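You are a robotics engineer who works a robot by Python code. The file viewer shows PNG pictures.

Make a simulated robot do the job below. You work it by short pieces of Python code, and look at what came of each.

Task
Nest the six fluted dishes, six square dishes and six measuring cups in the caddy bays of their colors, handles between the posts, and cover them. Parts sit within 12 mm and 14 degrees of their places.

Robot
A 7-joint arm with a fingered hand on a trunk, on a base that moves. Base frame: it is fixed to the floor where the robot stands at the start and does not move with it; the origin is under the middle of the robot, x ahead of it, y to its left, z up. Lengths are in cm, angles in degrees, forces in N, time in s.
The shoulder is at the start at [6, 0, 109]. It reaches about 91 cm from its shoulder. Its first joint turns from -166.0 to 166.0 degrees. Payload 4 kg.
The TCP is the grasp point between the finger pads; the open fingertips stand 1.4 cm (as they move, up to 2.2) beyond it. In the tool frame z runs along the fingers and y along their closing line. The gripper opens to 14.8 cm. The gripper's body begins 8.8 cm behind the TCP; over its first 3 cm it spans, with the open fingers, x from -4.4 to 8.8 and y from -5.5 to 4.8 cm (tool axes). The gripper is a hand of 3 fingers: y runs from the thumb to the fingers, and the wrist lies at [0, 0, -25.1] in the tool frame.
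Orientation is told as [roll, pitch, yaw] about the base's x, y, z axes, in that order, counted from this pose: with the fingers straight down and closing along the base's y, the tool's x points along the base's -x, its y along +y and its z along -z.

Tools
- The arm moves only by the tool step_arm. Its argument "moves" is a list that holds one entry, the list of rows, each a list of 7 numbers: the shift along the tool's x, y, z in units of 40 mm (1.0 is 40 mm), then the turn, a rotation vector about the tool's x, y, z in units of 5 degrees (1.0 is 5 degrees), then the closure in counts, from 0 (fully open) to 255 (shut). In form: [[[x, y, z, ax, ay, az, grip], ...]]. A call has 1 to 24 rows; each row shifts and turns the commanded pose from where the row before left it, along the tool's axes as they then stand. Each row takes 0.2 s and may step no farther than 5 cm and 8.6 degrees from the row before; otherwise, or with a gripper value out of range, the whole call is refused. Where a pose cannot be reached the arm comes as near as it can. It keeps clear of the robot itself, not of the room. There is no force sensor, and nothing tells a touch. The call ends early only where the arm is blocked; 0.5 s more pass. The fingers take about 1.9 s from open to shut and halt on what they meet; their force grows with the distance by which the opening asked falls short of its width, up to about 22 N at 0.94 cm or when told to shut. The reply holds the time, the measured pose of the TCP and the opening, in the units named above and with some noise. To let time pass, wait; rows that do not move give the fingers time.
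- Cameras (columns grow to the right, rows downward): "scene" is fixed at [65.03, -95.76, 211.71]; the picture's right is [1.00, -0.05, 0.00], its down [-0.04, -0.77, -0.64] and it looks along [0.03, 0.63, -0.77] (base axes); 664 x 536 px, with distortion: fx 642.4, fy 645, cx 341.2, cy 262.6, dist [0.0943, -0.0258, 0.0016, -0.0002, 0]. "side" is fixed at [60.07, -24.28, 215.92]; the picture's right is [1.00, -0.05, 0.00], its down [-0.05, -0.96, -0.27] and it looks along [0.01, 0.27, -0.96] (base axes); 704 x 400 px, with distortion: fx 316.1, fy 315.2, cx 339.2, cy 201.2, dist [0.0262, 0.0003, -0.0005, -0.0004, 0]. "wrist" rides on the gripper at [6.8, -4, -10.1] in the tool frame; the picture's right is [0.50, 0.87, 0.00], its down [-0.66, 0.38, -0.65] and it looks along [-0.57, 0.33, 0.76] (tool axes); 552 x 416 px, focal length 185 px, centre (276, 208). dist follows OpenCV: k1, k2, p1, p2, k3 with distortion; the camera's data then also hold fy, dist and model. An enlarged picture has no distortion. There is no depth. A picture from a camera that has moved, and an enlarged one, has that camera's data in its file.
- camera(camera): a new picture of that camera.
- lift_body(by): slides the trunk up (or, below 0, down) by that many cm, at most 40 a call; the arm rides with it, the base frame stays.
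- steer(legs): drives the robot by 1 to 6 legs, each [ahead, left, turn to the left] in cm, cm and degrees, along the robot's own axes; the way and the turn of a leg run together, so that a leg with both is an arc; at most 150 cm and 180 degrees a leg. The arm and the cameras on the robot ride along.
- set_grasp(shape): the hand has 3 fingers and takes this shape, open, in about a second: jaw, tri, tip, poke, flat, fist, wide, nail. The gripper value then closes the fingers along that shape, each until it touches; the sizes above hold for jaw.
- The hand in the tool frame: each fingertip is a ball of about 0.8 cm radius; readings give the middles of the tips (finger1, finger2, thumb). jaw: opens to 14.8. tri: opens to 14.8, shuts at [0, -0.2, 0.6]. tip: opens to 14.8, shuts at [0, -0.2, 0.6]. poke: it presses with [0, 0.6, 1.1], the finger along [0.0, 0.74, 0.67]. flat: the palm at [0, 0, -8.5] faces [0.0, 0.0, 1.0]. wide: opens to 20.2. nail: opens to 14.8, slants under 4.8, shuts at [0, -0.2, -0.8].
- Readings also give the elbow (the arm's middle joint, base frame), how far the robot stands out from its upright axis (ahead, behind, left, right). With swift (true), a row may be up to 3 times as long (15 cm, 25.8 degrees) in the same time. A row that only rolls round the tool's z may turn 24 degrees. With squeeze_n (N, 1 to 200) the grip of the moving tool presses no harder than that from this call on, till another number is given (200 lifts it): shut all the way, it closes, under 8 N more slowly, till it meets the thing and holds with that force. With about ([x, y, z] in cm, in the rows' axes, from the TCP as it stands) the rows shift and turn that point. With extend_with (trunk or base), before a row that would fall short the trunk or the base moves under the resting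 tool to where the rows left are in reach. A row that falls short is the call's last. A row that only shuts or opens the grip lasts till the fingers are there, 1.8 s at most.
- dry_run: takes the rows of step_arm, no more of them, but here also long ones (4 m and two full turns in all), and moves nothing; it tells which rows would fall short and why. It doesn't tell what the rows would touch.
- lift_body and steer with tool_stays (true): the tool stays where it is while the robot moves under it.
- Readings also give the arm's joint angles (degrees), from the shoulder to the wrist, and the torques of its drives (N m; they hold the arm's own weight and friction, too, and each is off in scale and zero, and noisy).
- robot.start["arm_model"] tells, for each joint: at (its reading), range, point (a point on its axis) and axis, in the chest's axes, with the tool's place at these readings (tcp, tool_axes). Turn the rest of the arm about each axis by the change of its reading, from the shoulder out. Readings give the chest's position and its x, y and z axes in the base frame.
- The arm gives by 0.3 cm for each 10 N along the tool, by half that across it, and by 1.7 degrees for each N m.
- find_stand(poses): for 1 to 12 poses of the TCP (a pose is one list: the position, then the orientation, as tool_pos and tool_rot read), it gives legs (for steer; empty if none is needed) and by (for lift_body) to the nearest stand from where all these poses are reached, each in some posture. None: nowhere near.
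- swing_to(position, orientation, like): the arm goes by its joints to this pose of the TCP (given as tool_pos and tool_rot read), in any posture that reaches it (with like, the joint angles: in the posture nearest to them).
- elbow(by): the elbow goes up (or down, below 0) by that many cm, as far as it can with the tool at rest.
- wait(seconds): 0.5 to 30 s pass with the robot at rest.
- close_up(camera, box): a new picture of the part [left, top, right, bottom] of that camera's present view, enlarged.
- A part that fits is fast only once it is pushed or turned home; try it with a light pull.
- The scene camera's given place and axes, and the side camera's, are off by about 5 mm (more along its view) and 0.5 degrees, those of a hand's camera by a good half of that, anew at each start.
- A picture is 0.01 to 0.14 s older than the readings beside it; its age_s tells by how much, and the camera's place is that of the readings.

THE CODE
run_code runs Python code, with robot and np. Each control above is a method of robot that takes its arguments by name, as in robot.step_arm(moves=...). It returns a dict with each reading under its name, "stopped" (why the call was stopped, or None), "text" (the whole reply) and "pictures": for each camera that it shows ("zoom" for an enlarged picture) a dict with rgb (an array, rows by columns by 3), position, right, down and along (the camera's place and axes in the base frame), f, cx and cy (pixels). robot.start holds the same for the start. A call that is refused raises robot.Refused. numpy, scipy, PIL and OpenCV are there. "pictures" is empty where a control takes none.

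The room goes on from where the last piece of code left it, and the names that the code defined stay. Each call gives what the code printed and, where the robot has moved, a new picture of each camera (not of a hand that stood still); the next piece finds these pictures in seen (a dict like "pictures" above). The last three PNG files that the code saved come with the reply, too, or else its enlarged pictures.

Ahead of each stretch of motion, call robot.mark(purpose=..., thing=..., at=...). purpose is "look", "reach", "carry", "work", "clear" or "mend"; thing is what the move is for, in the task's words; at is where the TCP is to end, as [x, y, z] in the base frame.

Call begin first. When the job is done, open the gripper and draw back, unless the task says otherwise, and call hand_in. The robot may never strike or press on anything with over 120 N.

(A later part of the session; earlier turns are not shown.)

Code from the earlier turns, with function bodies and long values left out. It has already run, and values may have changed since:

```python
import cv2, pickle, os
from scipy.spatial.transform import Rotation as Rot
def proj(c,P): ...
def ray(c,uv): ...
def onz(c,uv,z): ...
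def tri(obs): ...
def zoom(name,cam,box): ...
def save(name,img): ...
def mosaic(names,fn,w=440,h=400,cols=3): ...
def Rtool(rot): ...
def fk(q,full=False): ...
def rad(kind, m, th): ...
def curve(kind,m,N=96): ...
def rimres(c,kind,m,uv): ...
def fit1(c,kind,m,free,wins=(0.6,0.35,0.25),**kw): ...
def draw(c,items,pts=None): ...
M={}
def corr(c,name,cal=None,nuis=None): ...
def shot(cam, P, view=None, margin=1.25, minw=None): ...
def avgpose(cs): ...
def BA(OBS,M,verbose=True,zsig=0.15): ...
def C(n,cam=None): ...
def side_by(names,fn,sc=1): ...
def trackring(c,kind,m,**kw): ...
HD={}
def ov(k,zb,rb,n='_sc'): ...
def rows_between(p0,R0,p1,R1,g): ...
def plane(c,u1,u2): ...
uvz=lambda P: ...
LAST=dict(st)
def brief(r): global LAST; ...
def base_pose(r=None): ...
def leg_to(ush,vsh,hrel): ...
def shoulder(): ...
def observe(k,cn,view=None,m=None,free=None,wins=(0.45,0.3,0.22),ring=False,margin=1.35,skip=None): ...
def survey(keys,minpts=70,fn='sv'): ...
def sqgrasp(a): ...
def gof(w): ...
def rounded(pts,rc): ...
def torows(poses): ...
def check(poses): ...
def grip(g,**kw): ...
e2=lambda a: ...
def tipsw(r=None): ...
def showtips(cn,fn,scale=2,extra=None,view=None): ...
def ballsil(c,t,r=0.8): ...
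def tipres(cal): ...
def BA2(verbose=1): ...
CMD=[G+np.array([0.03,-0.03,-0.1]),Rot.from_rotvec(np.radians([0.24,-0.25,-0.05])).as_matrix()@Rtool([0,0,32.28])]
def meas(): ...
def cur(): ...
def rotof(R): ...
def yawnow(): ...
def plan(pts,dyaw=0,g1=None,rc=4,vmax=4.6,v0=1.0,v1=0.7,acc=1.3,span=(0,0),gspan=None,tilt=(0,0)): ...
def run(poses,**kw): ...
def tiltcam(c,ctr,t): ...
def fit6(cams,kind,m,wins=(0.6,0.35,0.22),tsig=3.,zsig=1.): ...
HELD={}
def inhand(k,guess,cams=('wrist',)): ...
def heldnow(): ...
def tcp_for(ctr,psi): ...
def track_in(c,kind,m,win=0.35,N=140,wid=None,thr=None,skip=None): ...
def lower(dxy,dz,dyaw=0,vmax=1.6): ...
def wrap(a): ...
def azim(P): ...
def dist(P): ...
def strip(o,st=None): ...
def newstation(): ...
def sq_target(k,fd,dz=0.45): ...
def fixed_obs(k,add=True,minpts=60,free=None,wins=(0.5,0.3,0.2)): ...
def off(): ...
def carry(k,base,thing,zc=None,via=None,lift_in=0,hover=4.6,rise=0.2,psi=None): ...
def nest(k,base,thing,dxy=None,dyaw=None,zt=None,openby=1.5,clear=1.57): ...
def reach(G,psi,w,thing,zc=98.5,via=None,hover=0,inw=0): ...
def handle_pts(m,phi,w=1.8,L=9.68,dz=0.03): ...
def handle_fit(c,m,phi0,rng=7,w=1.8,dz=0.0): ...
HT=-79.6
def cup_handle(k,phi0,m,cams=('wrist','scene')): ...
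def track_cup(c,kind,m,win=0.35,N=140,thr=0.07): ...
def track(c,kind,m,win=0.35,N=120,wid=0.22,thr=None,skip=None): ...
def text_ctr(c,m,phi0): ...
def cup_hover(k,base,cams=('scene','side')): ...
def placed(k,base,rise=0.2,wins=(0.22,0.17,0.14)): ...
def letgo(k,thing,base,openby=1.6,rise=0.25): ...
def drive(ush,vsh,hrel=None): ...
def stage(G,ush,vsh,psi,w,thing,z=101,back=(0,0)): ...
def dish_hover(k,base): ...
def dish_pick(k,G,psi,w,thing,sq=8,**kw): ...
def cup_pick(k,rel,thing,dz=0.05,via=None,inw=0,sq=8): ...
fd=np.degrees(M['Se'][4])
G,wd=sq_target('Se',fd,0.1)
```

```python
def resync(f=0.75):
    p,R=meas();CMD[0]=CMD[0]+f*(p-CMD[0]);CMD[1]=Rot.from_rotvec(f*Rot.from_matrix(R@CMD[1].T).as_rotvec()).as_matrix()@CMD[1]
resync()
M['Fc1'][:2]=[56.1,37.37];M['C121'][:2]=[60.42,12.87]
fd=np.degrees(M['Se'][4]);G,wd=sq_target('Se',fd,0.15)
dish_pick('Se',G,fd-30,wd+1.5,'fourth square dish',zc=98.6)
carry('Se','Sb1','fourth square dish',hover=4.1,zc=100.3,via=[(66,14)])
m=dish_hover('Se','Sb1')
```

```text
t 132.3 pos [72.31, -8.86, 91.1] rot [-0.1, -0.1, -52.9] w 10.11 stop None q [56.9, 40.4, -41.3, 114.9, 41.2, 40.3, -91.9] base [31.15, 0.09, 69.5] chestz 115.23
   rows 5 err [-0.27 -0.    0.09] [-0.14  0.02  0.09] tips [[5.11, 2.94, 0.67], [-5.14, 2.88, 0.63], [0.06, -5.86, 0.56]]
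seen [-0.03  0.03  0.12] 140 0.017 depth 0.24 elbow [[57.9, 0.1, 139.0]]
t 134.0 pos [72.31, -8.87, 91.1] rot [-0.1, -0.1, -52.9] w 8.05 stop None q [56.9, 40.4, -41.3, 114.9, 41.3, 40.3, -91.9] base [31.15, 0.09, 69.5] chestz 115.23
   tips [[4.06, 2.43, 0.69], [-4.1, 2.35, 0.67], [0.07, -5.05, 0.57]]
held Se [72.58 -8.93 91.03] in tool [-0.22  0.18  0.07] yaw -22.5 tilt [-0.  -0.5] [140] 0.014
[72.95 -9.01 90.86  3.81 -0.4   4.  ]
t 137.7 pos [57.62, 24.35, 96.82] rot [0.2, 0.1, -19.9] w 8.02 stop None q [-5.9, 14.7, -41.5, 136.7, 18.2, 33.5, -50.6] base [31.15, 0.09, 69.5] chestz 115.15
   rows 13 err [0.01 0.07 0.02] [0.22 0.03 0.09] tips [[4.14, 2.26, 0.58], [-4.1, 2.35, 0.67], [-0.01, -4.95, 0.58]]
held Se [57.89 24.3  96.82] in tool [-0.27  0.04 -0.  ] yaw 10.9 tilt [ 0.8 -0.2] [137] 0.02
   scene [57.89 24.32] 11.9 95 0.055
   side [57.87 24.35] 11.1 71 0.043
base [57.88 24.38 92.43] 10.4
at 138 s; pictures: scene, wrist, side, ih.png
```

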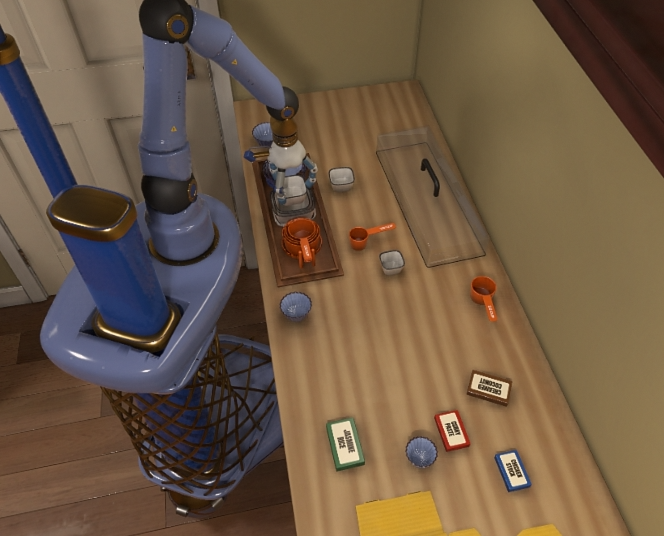

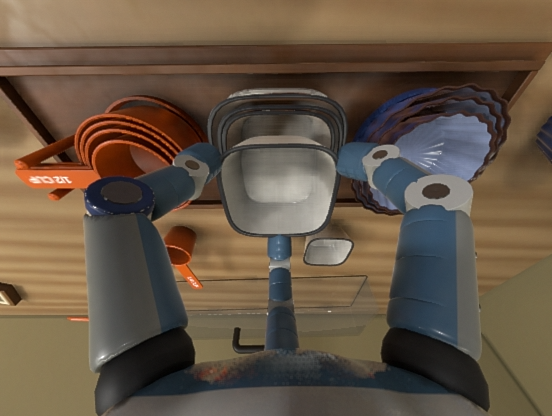

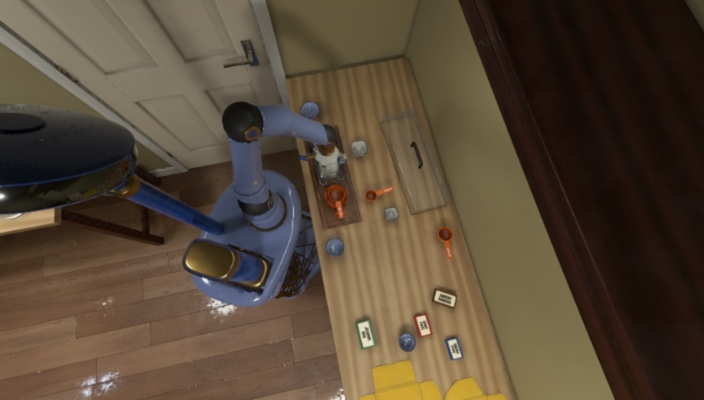

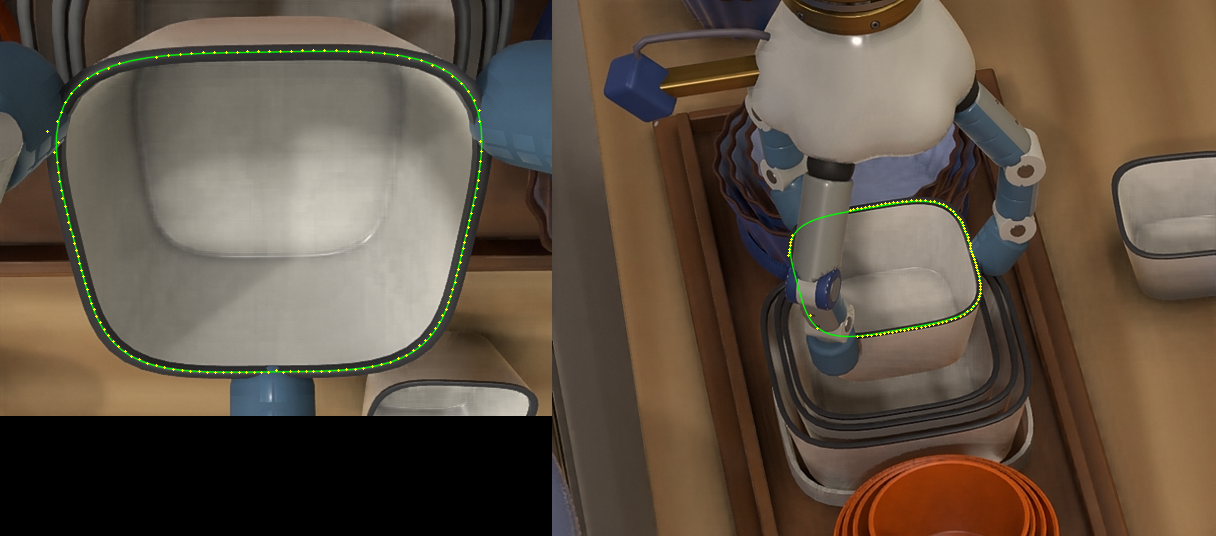

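```python
nest('Se','Sb1','fourth square dish',dxy=[0.06,0.08],dyaw=-0.7,zt=94.08)
letgo('Se','fourth square dish','Sb1',openby=1.7,rise=0.24)
fd=np.degrees(M['Sc'][4]);G,wd=sq_target('Sc',fd,0.2)
dish_pick('Sc',G,fd-30,wd+1.5,'fifth square dish',zc=97.5)
oo=fixed_obs('Se1',wins=(0.25,0.2,0.17),add=False)
def blend(k,oo):
    g=[o['m'] for o in oo if len(o['uv'])>=80 and o['e']<0.08]
    if g: M[k][:2]=0.75*np.mean(g,0)[:2]+0.25*M[k][:2]
blend('Se1',oo)
carry('Sc','Se1','fifth square dish',hover=4.0,zc=98.3)
m=dish_hover('Sc','Se1')
```

```text
corr [0.06 0.08] -0.7 zt 94.08
t 138.8 pos [57.71, 24.36, 94.13] rot [0.1, 0.2, -20.9] w 8.02 stop None q [-3.2, 20.1, -39.1, 137.3, 26.6, 29.5, -57.2] base [31.15, 0.09, 69.5] chestz 115.19
   rows 4 err [ 0.04 -0.    0.07] [ 0.16  0.15 -0.21] tips [[4.14, 2.26, 0.58], [-4.1, 2.35, 0.67], [-0.01, -4.95, 0.58]]
held Se [58.   24.32 94.01] in tool [-0.29  0.06  0.12] yaw 10.1 tilt [ 0.8 -0. ] [135] 0.022
t 140.0 pos [57.7, 24.37, 94.18] rot [0.2, 0.2, -20.9] w 9.56 stop None q [-3.3, 20.0, -39.1, 137.3, 26.6, 29.5, -57.2] base [31.15, 0.09, 69.5] chestz 115.19
   tips [[4.95, 2.76, 0.55], [-4.84, 2.77, 0.63], [0.02, -5.68, 0.65]]
placed Se [57.56 24.27 92.65] yaw 10.7 tilt [ 0.1 -0.1] [139] 0.014 vs base [-0.32 -0.11  0.22]
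t 142.4 pos [71.0, 34.09, 90.97] rot [0.1, -0.1, -24.1] w 8.9 stop None q [8.0, 44.0, -33.1, 102.5, 33.5, 43.6, -55.1] base [31.15, 0.09, 69.5] chestz 115.36
   rows 9 err [ 0.03 -0.06  0.05] [ 0.05 -0.13 -0.07] tips [[4.57, 2.55, 0.61], [-4.49, 2.68, 0.63], [-0.03, -5.31, 0.61]]
seen [0.03 0.02 0.02] 140 0.015 depth 0.25 elbow [[50.8, 20.2, 137.5]]
t 143.9 pos [70.99, 34.14, 90.96] rot [0.1, -0.1, -24.1] w 6.82 stop None q [7.9, 44.0, -33.1, 102.4, 33.5, 43.6, -55.0] base [31.15, 0.09, 69.5] chestz 115.36
   tips [[3.67, 2.15, 0.64], [-3.69, 2.1, 0.56], [-0.01, -4.1, 0.57]]
held Sc [71.39 34.29 90.82] in tool [-0.3   0.3   0.14] yaw 6.0 tilt [ 0.4 -0.1] [140] 0.018
[71.32 34.18 90.72  3.27  0.1   4.  ]
   Se1 scene [57.57 24.35 92.65] 10.7 140 0.026 True
   Se1 side [57.56 24.33 92.65] 10.5 140 0.025 True
t 145.9 pos [57.33, 24.16, 97.21] rot [-0.1, -0.3, -19.6] w 6.84 stop None q [-7.2, 13.9, -42.2, 137.3, 16.7, 33.4, -49.0] base [31.15, 0.09, 69.5] chestz 115.36
   rows 8 err [0.15 0.02 0.22] [-0.19 -0.25 -0.18] tips [[3.67, 2.15, 0.64], [-3.69, 2.1, 0.56], [-0.01, -4.1, 0.57]]
held Sc [57.58 24.31 96.98] in tool [-0.18  0.23  0.23] yaw 10.6 tilt [ 0.3 -0.3] [136] 0.021
   scene [57.61 24.43] 10.8 88 0.015
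   side [57.58 24.39] 11.4 53 0.044
base [57.56 24.32 92.65] 10.7
at 146 s; pictures: scene, wrist, side, pl.png, ih.png
```

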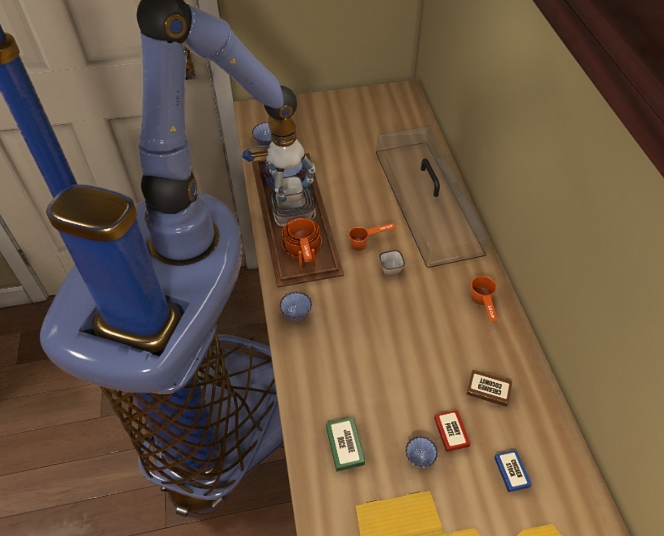

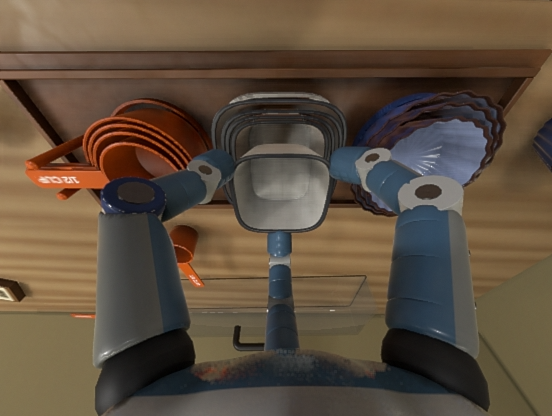

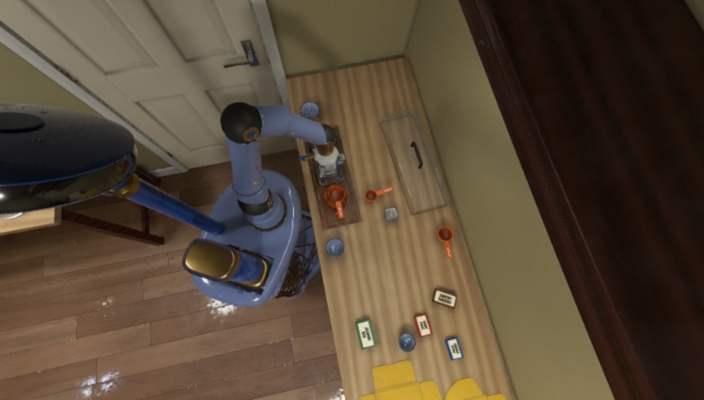

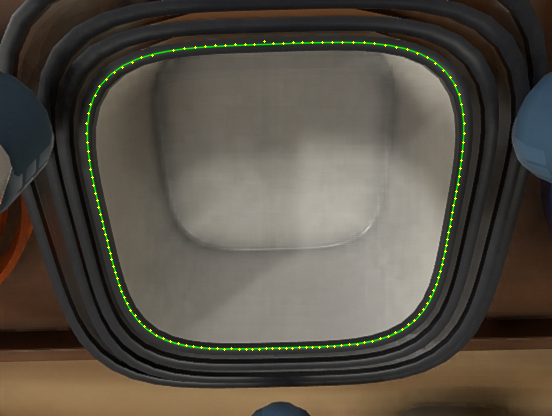

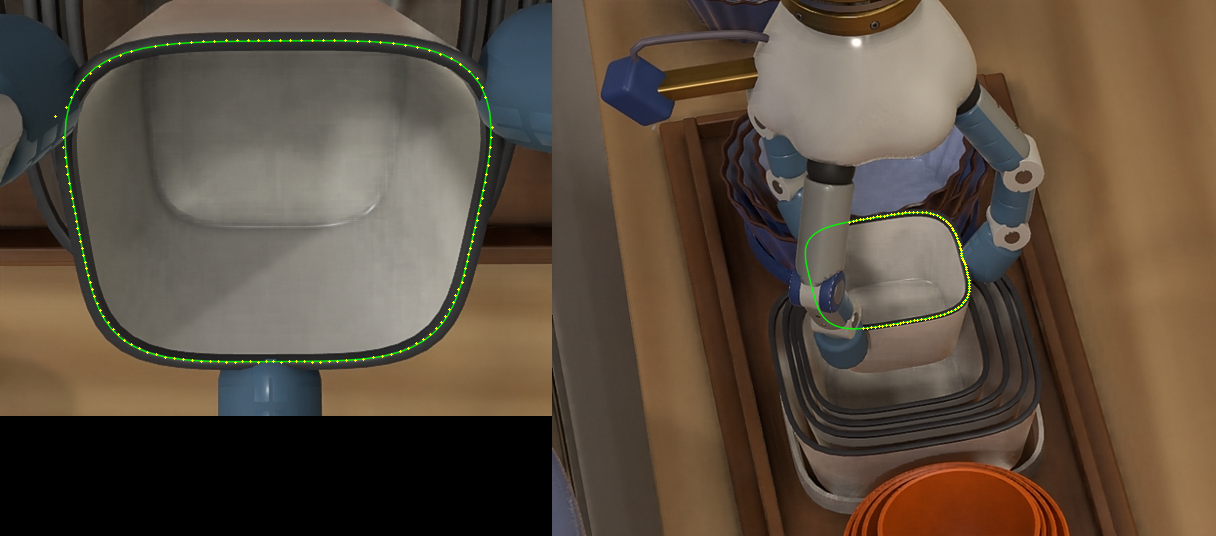

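```python
nest('Sc','Se1','fifth square dish',dxy=[0.26,0.03],dyaw=-0.3,zt=94.3)
letgo('Sc','fifth square dish','Se1',openby=1.7,rise=0.22)
print(M['Sr'].round(2))
```

```text
corr [0.26 0.03] -0.3 zt 94.3
t 147.2 pos [57.66, 24.23, 94.31] rot [-0.2, -0.2, -19.7] w 6.84 stop None q [-3.5, 19.8, -39.0, 137.6, 25.4, 29.2, -57.1] base [31.15, 0.09, 69.5] chestz 115.35
   rows 4 err [0.22 0.06 0.23] [-0.26 -0.12  0.02] tips [[3.67, 2.15, 0.64], [-3.69, 2.1, 0.56], [-0.01, -4.1, 0.57]]
held Sc [57.68 24.44 94.02] in tool [0.05 0.2  0.29] yaw 10.4 tilt [-0.  -0.2] [137] 0.022
t 148.3 pos [57.66, 24.23, 94.28] rot [-0.1, -0.2, -19.7] w 8.44 stop None q [-3.4, 19.8, -38.9, 137.7, 25.5, 29.1, -57.3] base [31.15, 0.09, 69.5] chestz 115.35
   tips [[4.42, 2.53, 0.65], [-4.39, 2.57, 0.56], [0.02, -4.9, 0.59]]
placed Sc [57.17 24.35 93.  ] yaw 8.4 tilt [-1.6 -6.3] [125] 0.048 vs base [-0.4   0.03  0.34]
[58.13 24.44 88.83  5.39  0.18  4.  ]
at 148 s; pictures: scene, wrist, side, pl.png
```

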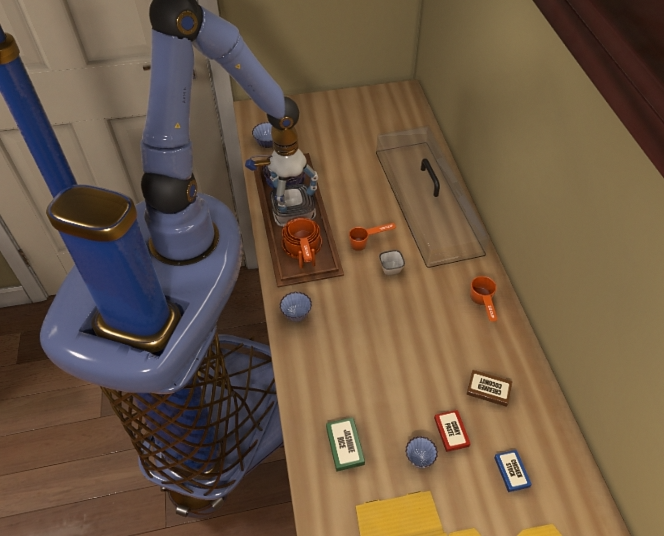

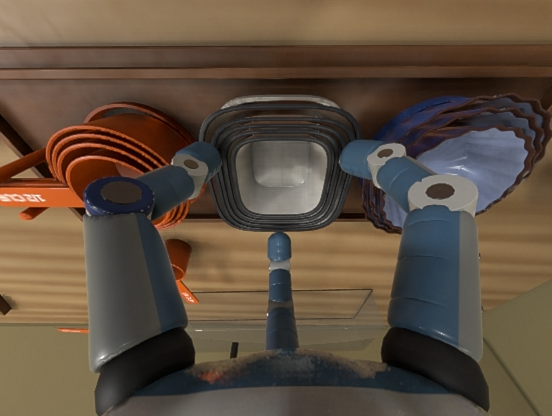

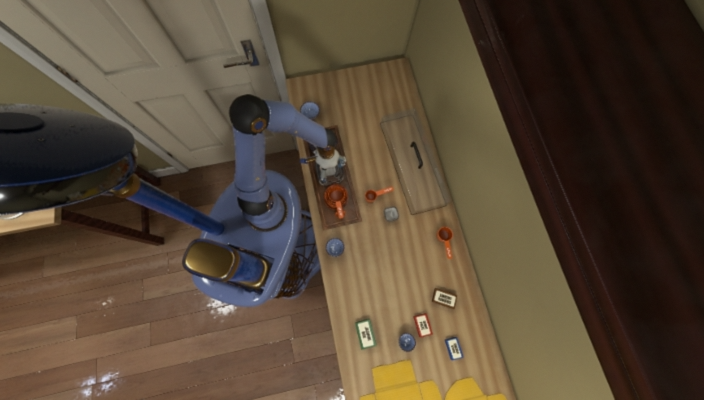

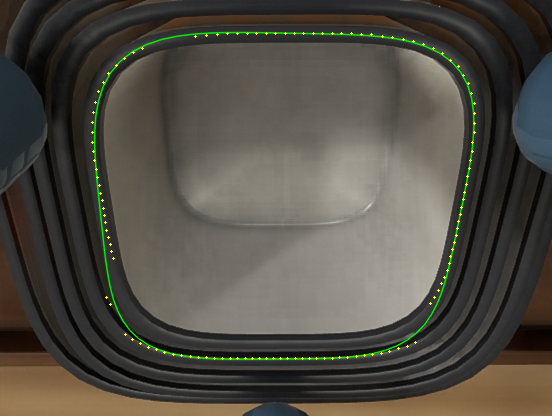

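```python
def placed(k,base,rise=0.2,wins=(0.2,0.16,0.14)):
    h=M[k].copy();h[:3]=M[base][:3]+[0,0,rise];h[4]=M[base][4]
    wv=robot.camera(camera='wrist')['pictures']['wrist']
    c=corr(shot('wrist',curve(k[0],h)[0],wv,1.5),'wrist');best=None
    for d in [(0,0)]+[0.3*e2(a)[:2] for a in range(0,360,60)]:
        hh=h.copy();hh[:2]+=d
        try: r=fit6([c],k[0],hh,wins=wins,zsig=0.15)
        except Exception: continue
        sc=r[3]+0.01*np.abs(r[1]).sum()+0.001*(140-r[2][0])+0.1*abs(r[0][2]-h[2])
        if best is None or sc<best[0]: best=(sc,r)
    m,t,n,e,ims=best[1];M[k+'1']=m
    print('placed',k,m[:3].round(2),'yaw',np.degrees(m[4]).round(1),'tilt',t.round(1),n,round(e,3),'vs base',(m-M[base])[:3].round(2),'vs bay',(m-M[k[0]+'r'])[:2].round(2))
    side_by(ims,'pl');return m
placed('Sc','Se1',0.22)
```

```text
placed Sc [57.14 24.35 92.8 ] yaw 10.5 tilt [0.  0.1] [136] 0.015 vs base [-0.43  0.03  0.15] vs bay [-0.99 -0.09]
at 148 s; pictures: pl.png
```

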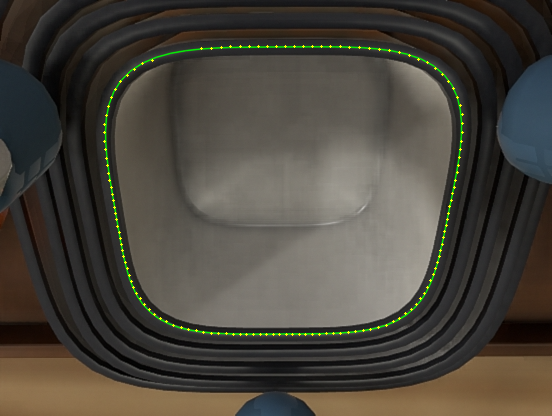

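```python
fd=np.degrees(M['Sd'][4])+180;G,wd=sq_target('Sd',fd,0.1)
dish_pick('Sd',G,wrap(fd+90),wd+1.5,'smallest square dish',zc=98.5)
oo=fixed_obs('Sc1',wins=(0.22,0.18,0.15),add=False);blend('Sc1',oo)
def stackview(keys,fn,cams=('scene','side')):
    ims=[]
    for cn in cams:
        c=corr(shot(cn,curve(keys[0][0],M[keys[0]])[0],None,1.15),cn);im=cv2.resize(c['rgb'],None,fx=1,fy=1);ims.append(im)
    side_by(ims,fn)
stackview(['Sa1'],'stk')
```

```text
t 151.6 pos [82.61, 4.1, 90.89] rot [0.0, 0.0, -78.4] w 7.71 stop None q [40.4, 51.3, -44.8, 96.9, 44.8, 51.3, -46.2] base [31.15, 0.09, 69.5] chestz 115.23
   rows 14 err [-0.02 -0.08  0.15] [ 0.    0.   -0.02] tips [[4.03, 2.31, 0.59], [-3.98, 2.29, 0.66], [-0.03, -4.63, 0.6]]
seen [-0.07  0.03 -0.08] 130 0.017 depth 0.25 elbow [[60.6, 8.2, 134.1]]
t 152.9 pos [82.61, 4.1, 90.86] rot [0.1, 0.0, -78.4] w 5.69 stop None q [40.5, 51.3, -44.8, 97.0, 44.9, 51.2, -46.2] base [31.15, 0.09, 69.5] chestz 115.23
   tips [[3.21, 1.83, 0.61], [-3.22, 1.78, 0.59], [-0.07, -3.57, 0.63]]
held Sd [82.36  4.06 90.58] in tool [ 0.01 -0.25  0.27] yaw 10.6 tilt [-0.6 -0.9] [131] 0.016
[82.35  4.12 90.64  2.72  0.2   4.  ]
   Sc1 scene [57.35 24.44 92.8 ] 10.5 140 0.02 True
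   Sc1 side [57.36 24.37 92.8 ] 10.3 125 0.026 True
at 153 s; pictures: scene, wrist, side, stk.png
```

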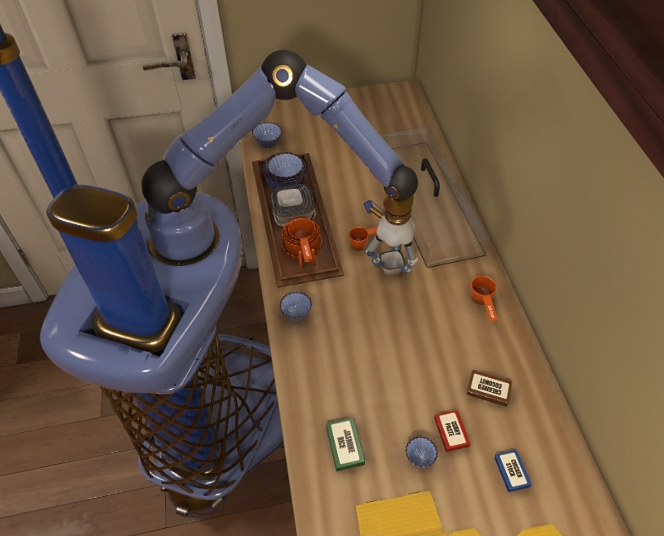

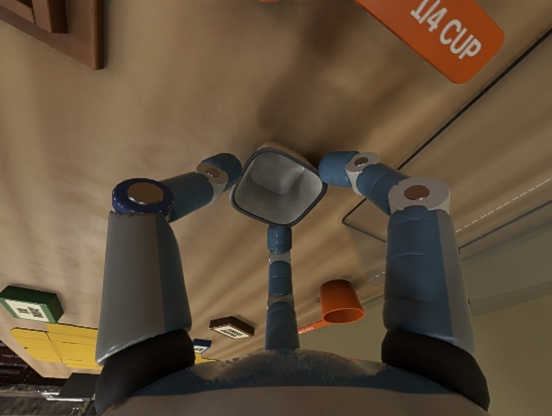

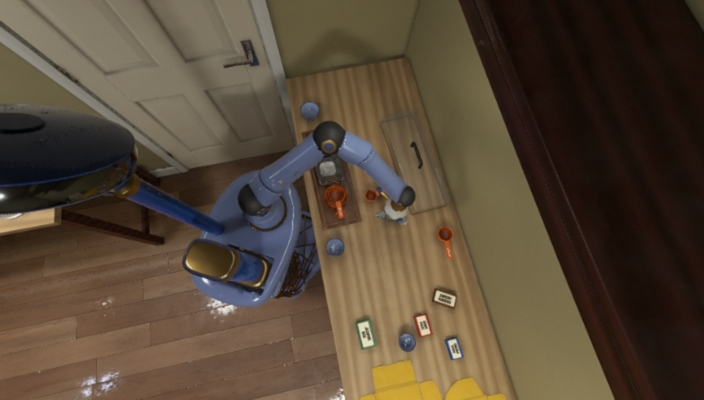

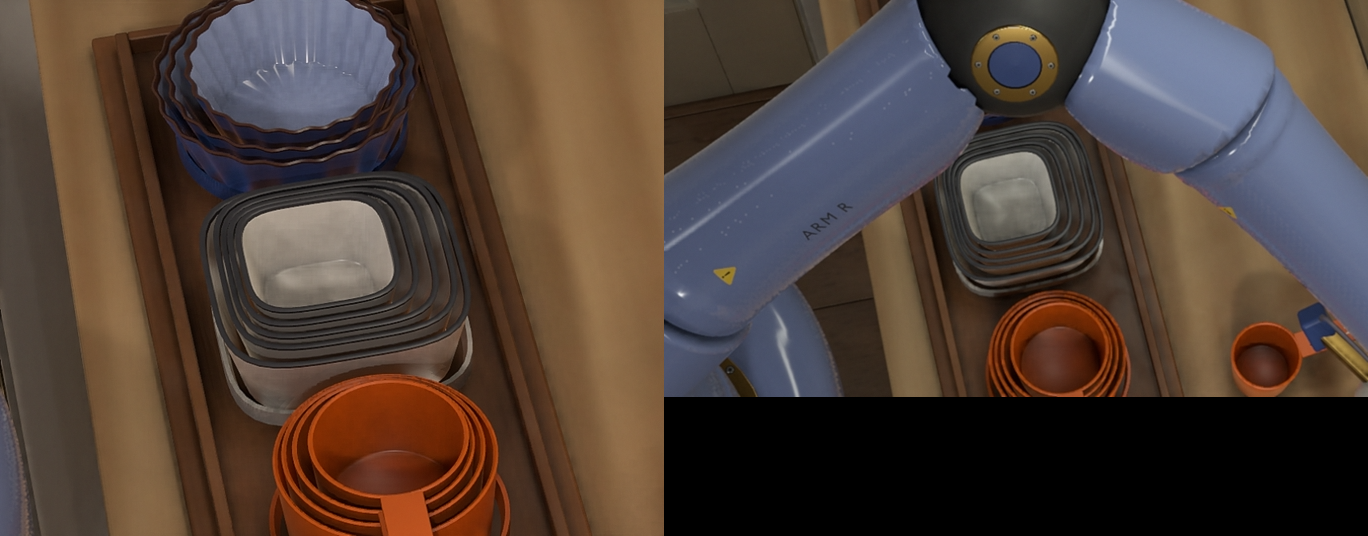

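```python
M['Sc1'][:2]=[57.42,24.4]
carry('Sd','Sc1','smallest square dish',hover=4.0,zc=100.0)
m=dish_hover('Sd','Sc1')
```

```text
t 155.7 pos [57.63, 24.43, 97.36] rot [0.1, -0.1, -78.4] w 5.59 stop None q [-24.6, 21.5, -62.9, 136.1, 31.6, 38.1, -4.4] base [31.15, 0.09, 69.5] chestz 115.28
   rows 12 err [-0.04 -0.01  0.08] [-0.08 -0.12  0.11] tips [[3.08, 1.8, 0.64], [-3.12, 1.81, 0.58], [-0.07, -3.57, 0.63]]
held Sd [57.11 24.84 98.32] in tool [ 0.51 -0.43 -0.96] yaw 15.8 tilt [-0.5 10.7] [111] 0.08
   scene [57.51 23.85] 12.2 61 0.072
   side [57.54 24.18] 10.8 36 0.036
base [57.42 24.4  92.8 ] 10.5
at 156 s; pictures: scene, wrist, side, ih.png
```

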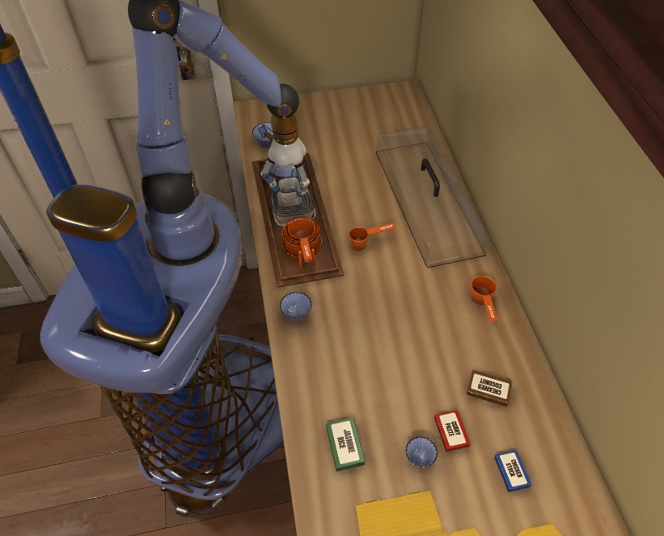

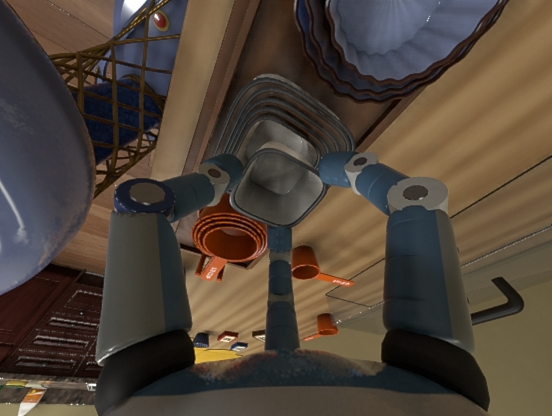

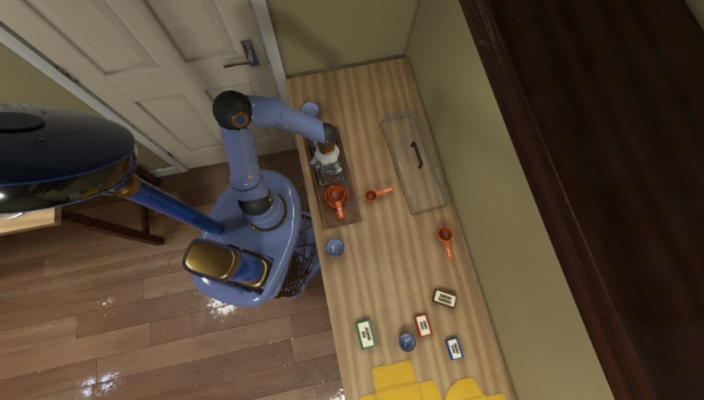

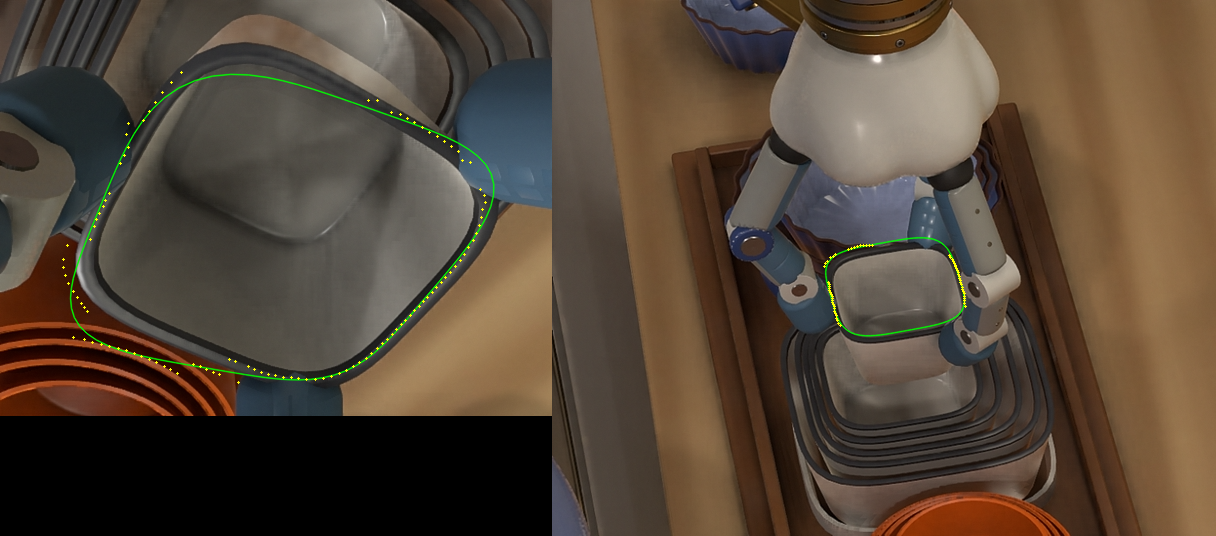

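```python
def inhand(k,guess,cams=('wrist',),wins=(0.3,0.2,0.16)):
    wv=robot.camera(camera='wrist')['pictures']['wrist'];P=curve(k[0],guess)[0]
    cs=[corr(shot(cn,P,wv if cn=='wrist' else None,1.3),cn) for cn in cams]
    m,t,n,e,ims=fit6(cs,k[0],guess,wins=wins,zsig=0.4);p,R=meas()
    HELD.update(k=k,c=R.T@(m[:3]-p),dyaw=np.degrees(m[4])-LAST['tool_rot'][2],m=m)
    print('held',k,m[:3].round(2),'in tool',HELD['c'].round(2),'yaw',np.degrees(m[4]).round(1),'tilt',t.round(1),n,round(e,3))
    return m,ims
HELD.update(c=np.array([0.01,-0.25,0.27]),dyaw=89.0)
m,ims=inhand('Sd',heldnow(),wins=(0.2,0.15,0.12));m=dish_hover('Sd','Sc1')
```

```text
held Sd [57.45 24.54 97.3 ] in tool [ 0.14 -0.15  0.06] yaw 11.2 tilt [-1.1 -1.1] [113] 0.022
held Sd [57.44 24.54 97.31] in tool [ 0.15 -0.16  0.05] yaw 11.4 tilt [-0.9 -1.2] [113] 0.033
   scene [57.53 24.51] 10.7 132 0.027
   side [57.5  24.56] 11.1 34 0.034
base [57.42 24.4  92.8 ] 10.5
at 156 s; pictures: ih.png
```

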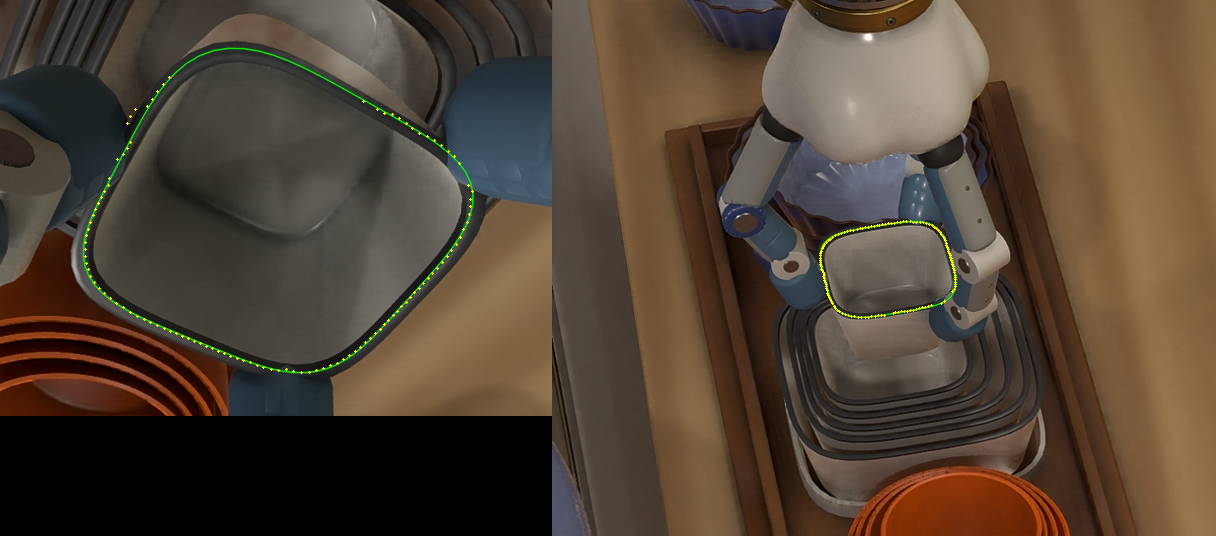

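```python
nest('Sd','Sc1','smallest square dish',dxy=[0.16,-0.08],dyaw=-0.6,zt=94.45)
letgo('Sd','smallest square dish','Sc1',openby=1.7,rise=0.2)
dish_pick('Fa',M['Fa'][:3]+[0,0,0.05],-60,10.3,'fourth fluted dish',zc=98)
oo=fixed_obs('Sd1',wins=(0.22,0.18,0.15),add=False);blend('Sd1',oo)
carry('Fa','Fc1','fourth fluted dish',hover=4.0,rise=0.15,zc=98.3,psi=-50)
m=dish_hover('Fa','Fc1');print(M['Fr'])
```

```text
corr [ 0.16 -0.08] -0.6 zt 94.45
t 156.9 pos [57.99, 24.28, 94.51] rot [0.1, -0.2, -78.9] w 5.59 stop None q [-16.7, 25.6, -54.9, 136.9, 39.0, 34.0, -10.8] base [31.15, 0.09, 69.5] chestz 115.28
   rows 4 err [ 0.16 -0.08  0.14] [-0.18 -0.14  0.21] tips [[3.08, 1.8, 0.64], [-3.12, 1.81, 0.58], [-0.07, -3.57, 0.63]]
held Sd [57.81 24.42 94.22] in tool [ 0.18 -0.15  0.29] yaw 10.6 tilt [-1.1 -1.1] [111] 0.026
t 158.1 pos [57.98, 24.28, 94.54] rot [0.1, -0.2, -78.9] w 7.25 stop None q [-16.8, 25.5, -55.0, 136.9, 38.9, 34.0, -10.7] base [31.15, 0.09, 69.5] chestz 115.28
   tips [[3.76, 2.18, 0.6], [-3.83, 2.26, 0.52], [-0.05, -4.43, 0.61]]
placed Sd [57.64 24.37 93.06] yaw 10.3 tilt [-1.1 -0.6] [123] 0.014 vs base [ 0.22 -0.03  0.26] vs bay [-0.49 -0.07]
t 161.0 pos [50.62, 53.44, 90.8] rot [0.0, -0.2, -60.3] w 10.03 stop None q [-29.0, 51.9, -41.8, 93.1, 41.8, 51.8, 10.9] base [31.15, 0.09, 69.5] chestz 115.18
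   rows 12 err [ 0.13 -0.13  0.02] [-0.17 -0.1  -0.3 ] tips [[5.1, 2.98, 0.57], [-5.09, 2.98, 0.63], [-0.03, -5.82, 0.65]]
seen [-0.06 -0.01  0.14] 140 0.055 depth 0.07 elbow [[36.3, 29.2, 133.9]]
t 162.6 pos [50.62, 53.44, 90.83] rot [0.0, -0.1, -60.2] w 7.9 stop None q [-29.0, 51.9, -41.8, 93.2, 41.8, 51.7, 10.9] base [31.15, 0.09, 69.5] chestz 115.18
   tips [[4.03, 2.33, 0.59], [-3.97, 2.28, 0.62], [0.02, -4.97, 0.56]]
held Fa [50.48 53.57 90.91] in tool [ 0.18 -0.06 -0.08] yaw 0.0 tilt [-0.5 -0.4] [139] 0.054
[50.49 53.57 90.73  4.2   0.    4.  ]
   Sd1 scene [57.57 24.48 93.06] 10.4 140 0.021 True
   Sd1 side [57.58 24.4  93.06] 10.0 103 0.02 True
t 164.7 pos [56.26, 37.09, 96.5] rot [0.0, -0.1, -49.9] w 7.86 stop None q [-24.4, 30.6, -48.3, 119.9, 33.3, 43.7, -15.5] base [31.15, 0.09, 69.5] chestz 115.26
   rows 8 err [-0.   -0.18  0.13] [-0.08 -0.06  0.1 ] tips [[4.03, 2.33, 0.59], [-3.97, 2.28, 0.62], [0.02, -4.97, 0.56]]
held Fa [56.22 37.19 96.56] in tool [ 0.1   0.03 -0.06] yaw 0.0 tilt [-0.1 -0.6] [138] 0.056
   scene [56.17 37.39] 0.0 115 0.072
   side [56.16 37.31] 0.0 39 0.053
base [56.1  37.37 92.3 ] -0.0
[55.80359282 37.20030559 88.8606337   5.28530556  0.          4.        ]
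at 165 s; pictures: scene, wrist, side, pl.png, ih.png
```

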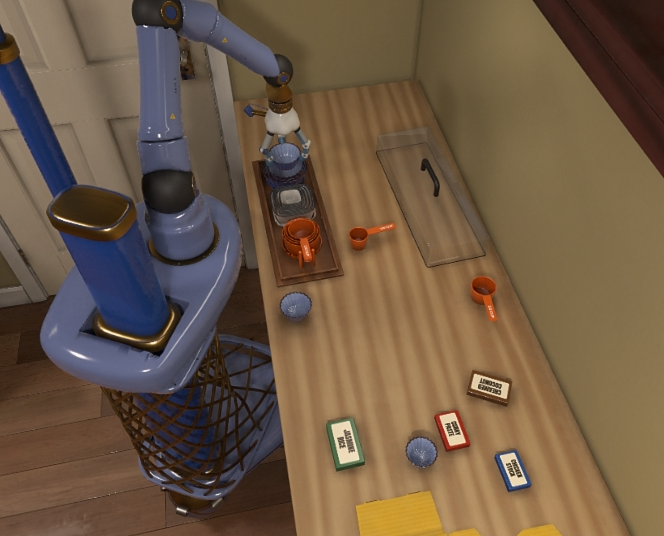

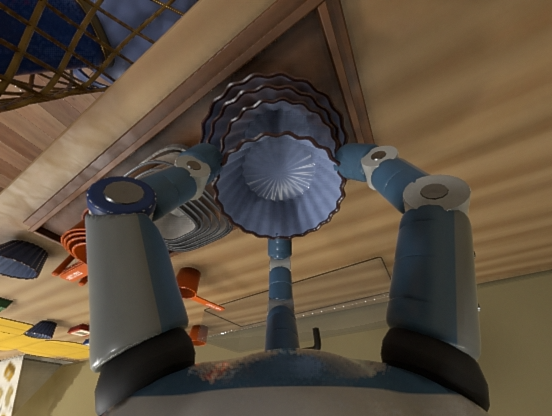

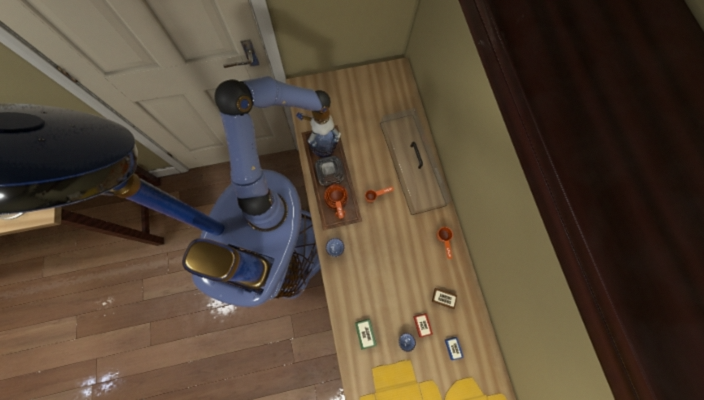

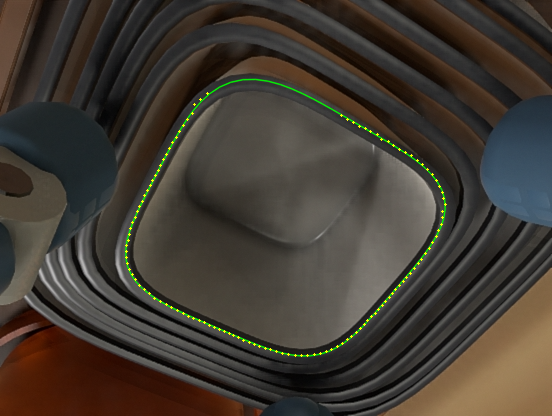

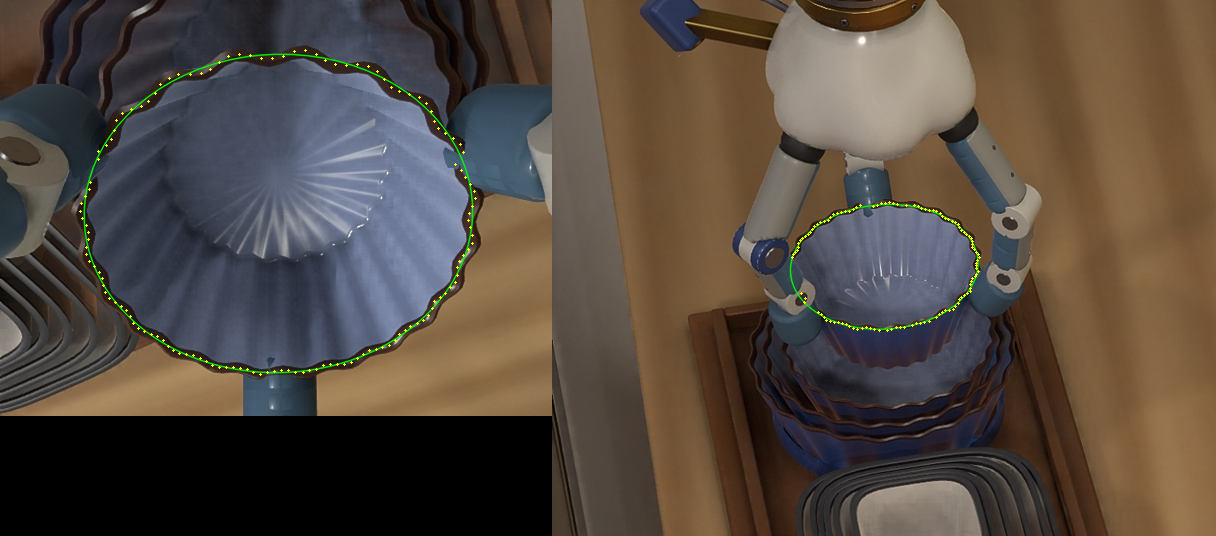

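```python
nest('Fa','Fc1','fourth fluted dish',dxy=[-0.33,-0.1],zt=93.92)
letgo('Fa','fourth fluted dish','Fc1',openby=1.8,rise=0.15)
dish_pick('Fd',M['Fd'][:3]+[0,0,0.1],-45,9.1,'fifth fluted dish',zc=99,via=[(63,13)])
oo=fixed_obs('Fa1',wins=(0.25,0.2,0.17),add=False);blend('Fa1',oo)
carry('Fd','Fa1','fifth fluted dish',hover=3.9,rise=0.15,zc=100.2,psi=-45,via=[(63,13)])
m=dish_hover('Fd','Fa1')
```

```text
corr [-0.33 -0.1 ] 0 zt 93.92
t 165.8 pos [56.06, 37.21, 94.07] rot [0.0, -0.1, -49.9] w 7.85 stop None q [-21.9, 33.2, -44.8, 121.1, 36.6, 40.1, -18.0] base [31.15, 0.09, 69.5] chestz 115.26
   rows 3 err [0.13 0.04 0.28] [-0.08 -0.06  0.1 ] tips [[4.03, 2.33, 0.59], [-3.97, 2.28, 0.62], [0.02, -4.97, 0.56]]
held Fa [55.92 37.11 94.33] in tool [ 0.01 -0.17 -0.26] yaw 0.0 tilt [-0.2 -0.8] [134] 0.058
t 166.9 pos [56.06, 37.23, 94.04] rot [0.0, -0.1, -49.9] w 9.55 stop None q [-21.9, 33.2, -44.7, 121.1, 36.6, 40.0, -18.0] base [31.15, 0.09, 69.5] chestz 115.26
   tips [[4.78, 2.75, 0.59], [-4.92, 2.85, 0.69], [0.07, -5.69, 0.67]]
placed Fa [56.24 37.16 92.77] yaw -0.0 tilt [-0.3 -0.9] [140] 0.059 vs base [ 0.14 -0.21  0.46] vs bay [ 0.44 -0.04]
t 170.6 pos [58.98, -8.41, 90.87] rot [0.0, 0.1, -45.0] w 9.23 stop None q [60.5, 26.9, -41.6, 140.4, 44.3, 25.5, -115.7] base [31.15, 0.09, 69.5] chestz 115.26
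   rows 16 err [ 0.12 -0.05  0.07] [0.07 0.07 0.  ] tips [[4.64, 2.67, 0.56], [-4.67, 2.76, 0.54], [0.0, -5.38, 0.61]]
seen [-0.13  0.07  0.09] 140 0.054 depth 0.17 elbow [[51.6, -1.4, 144.5]]
t 172.1 pos [59.0, -8.4, 90.88] rot [0.0, 0.0, -45.2] w 6.67 stop None q [60.6, 26.9, -41.6, 140.4, 44.3, 25.5, -115.7] base [31.15, 0.09, 69.5] chestz 115.26
   tips [[3.7, 2.08, 0.56], [-3.71, 2.1, 0.56], [-0.07, -4.04, 0.63]]
held Fd [58.96 -8.15 90.77] in tool [0.21 0.15 0.11] yaw 0.0 tilt [ 0.1 -0.8] [139] 0.052
[58.86 -8.36 90.7   3.58  0.    4.  ]
   Fa1 scene [56.24 36.97 92.77] -0.0 49 0.067 False
   Fa1 side [56.25 37.07 92.77] -0.0 123 0.064 True
t 175.5 pos [56.45, 36.85, 96.93] rot [-0.1, -0.1, -45.2] w 6.61 stop None q [-23.1, 29.2, -47.1, 120.1, 31.1, 43.6, -19.0] base [31.15, 0.09, 69.5] chestz 115.22
   rows 15 err [0.16 0.01 0.  ] [-0.14  0.   -0.2 ] tips [[3.59, 2.12, 0.56], [-3.6, 2.01, 0.56], [-0.07, -4.04, 0.63]]
held Fd [56.6  37.05 96.98] in tool [ 0.03  0.25 -0.05] yaw 0.0 tilt [-0.4 -0.9] [132] 0.054
   scene [56.54 37.02] 0.0 114 0.064
   side [56.54 37.04] 0.0 35 0.056
base [56.25 37.09 92.77] -0.0
at 176 s; pictures: scene, wrist, side, pl.png, ih.png
```

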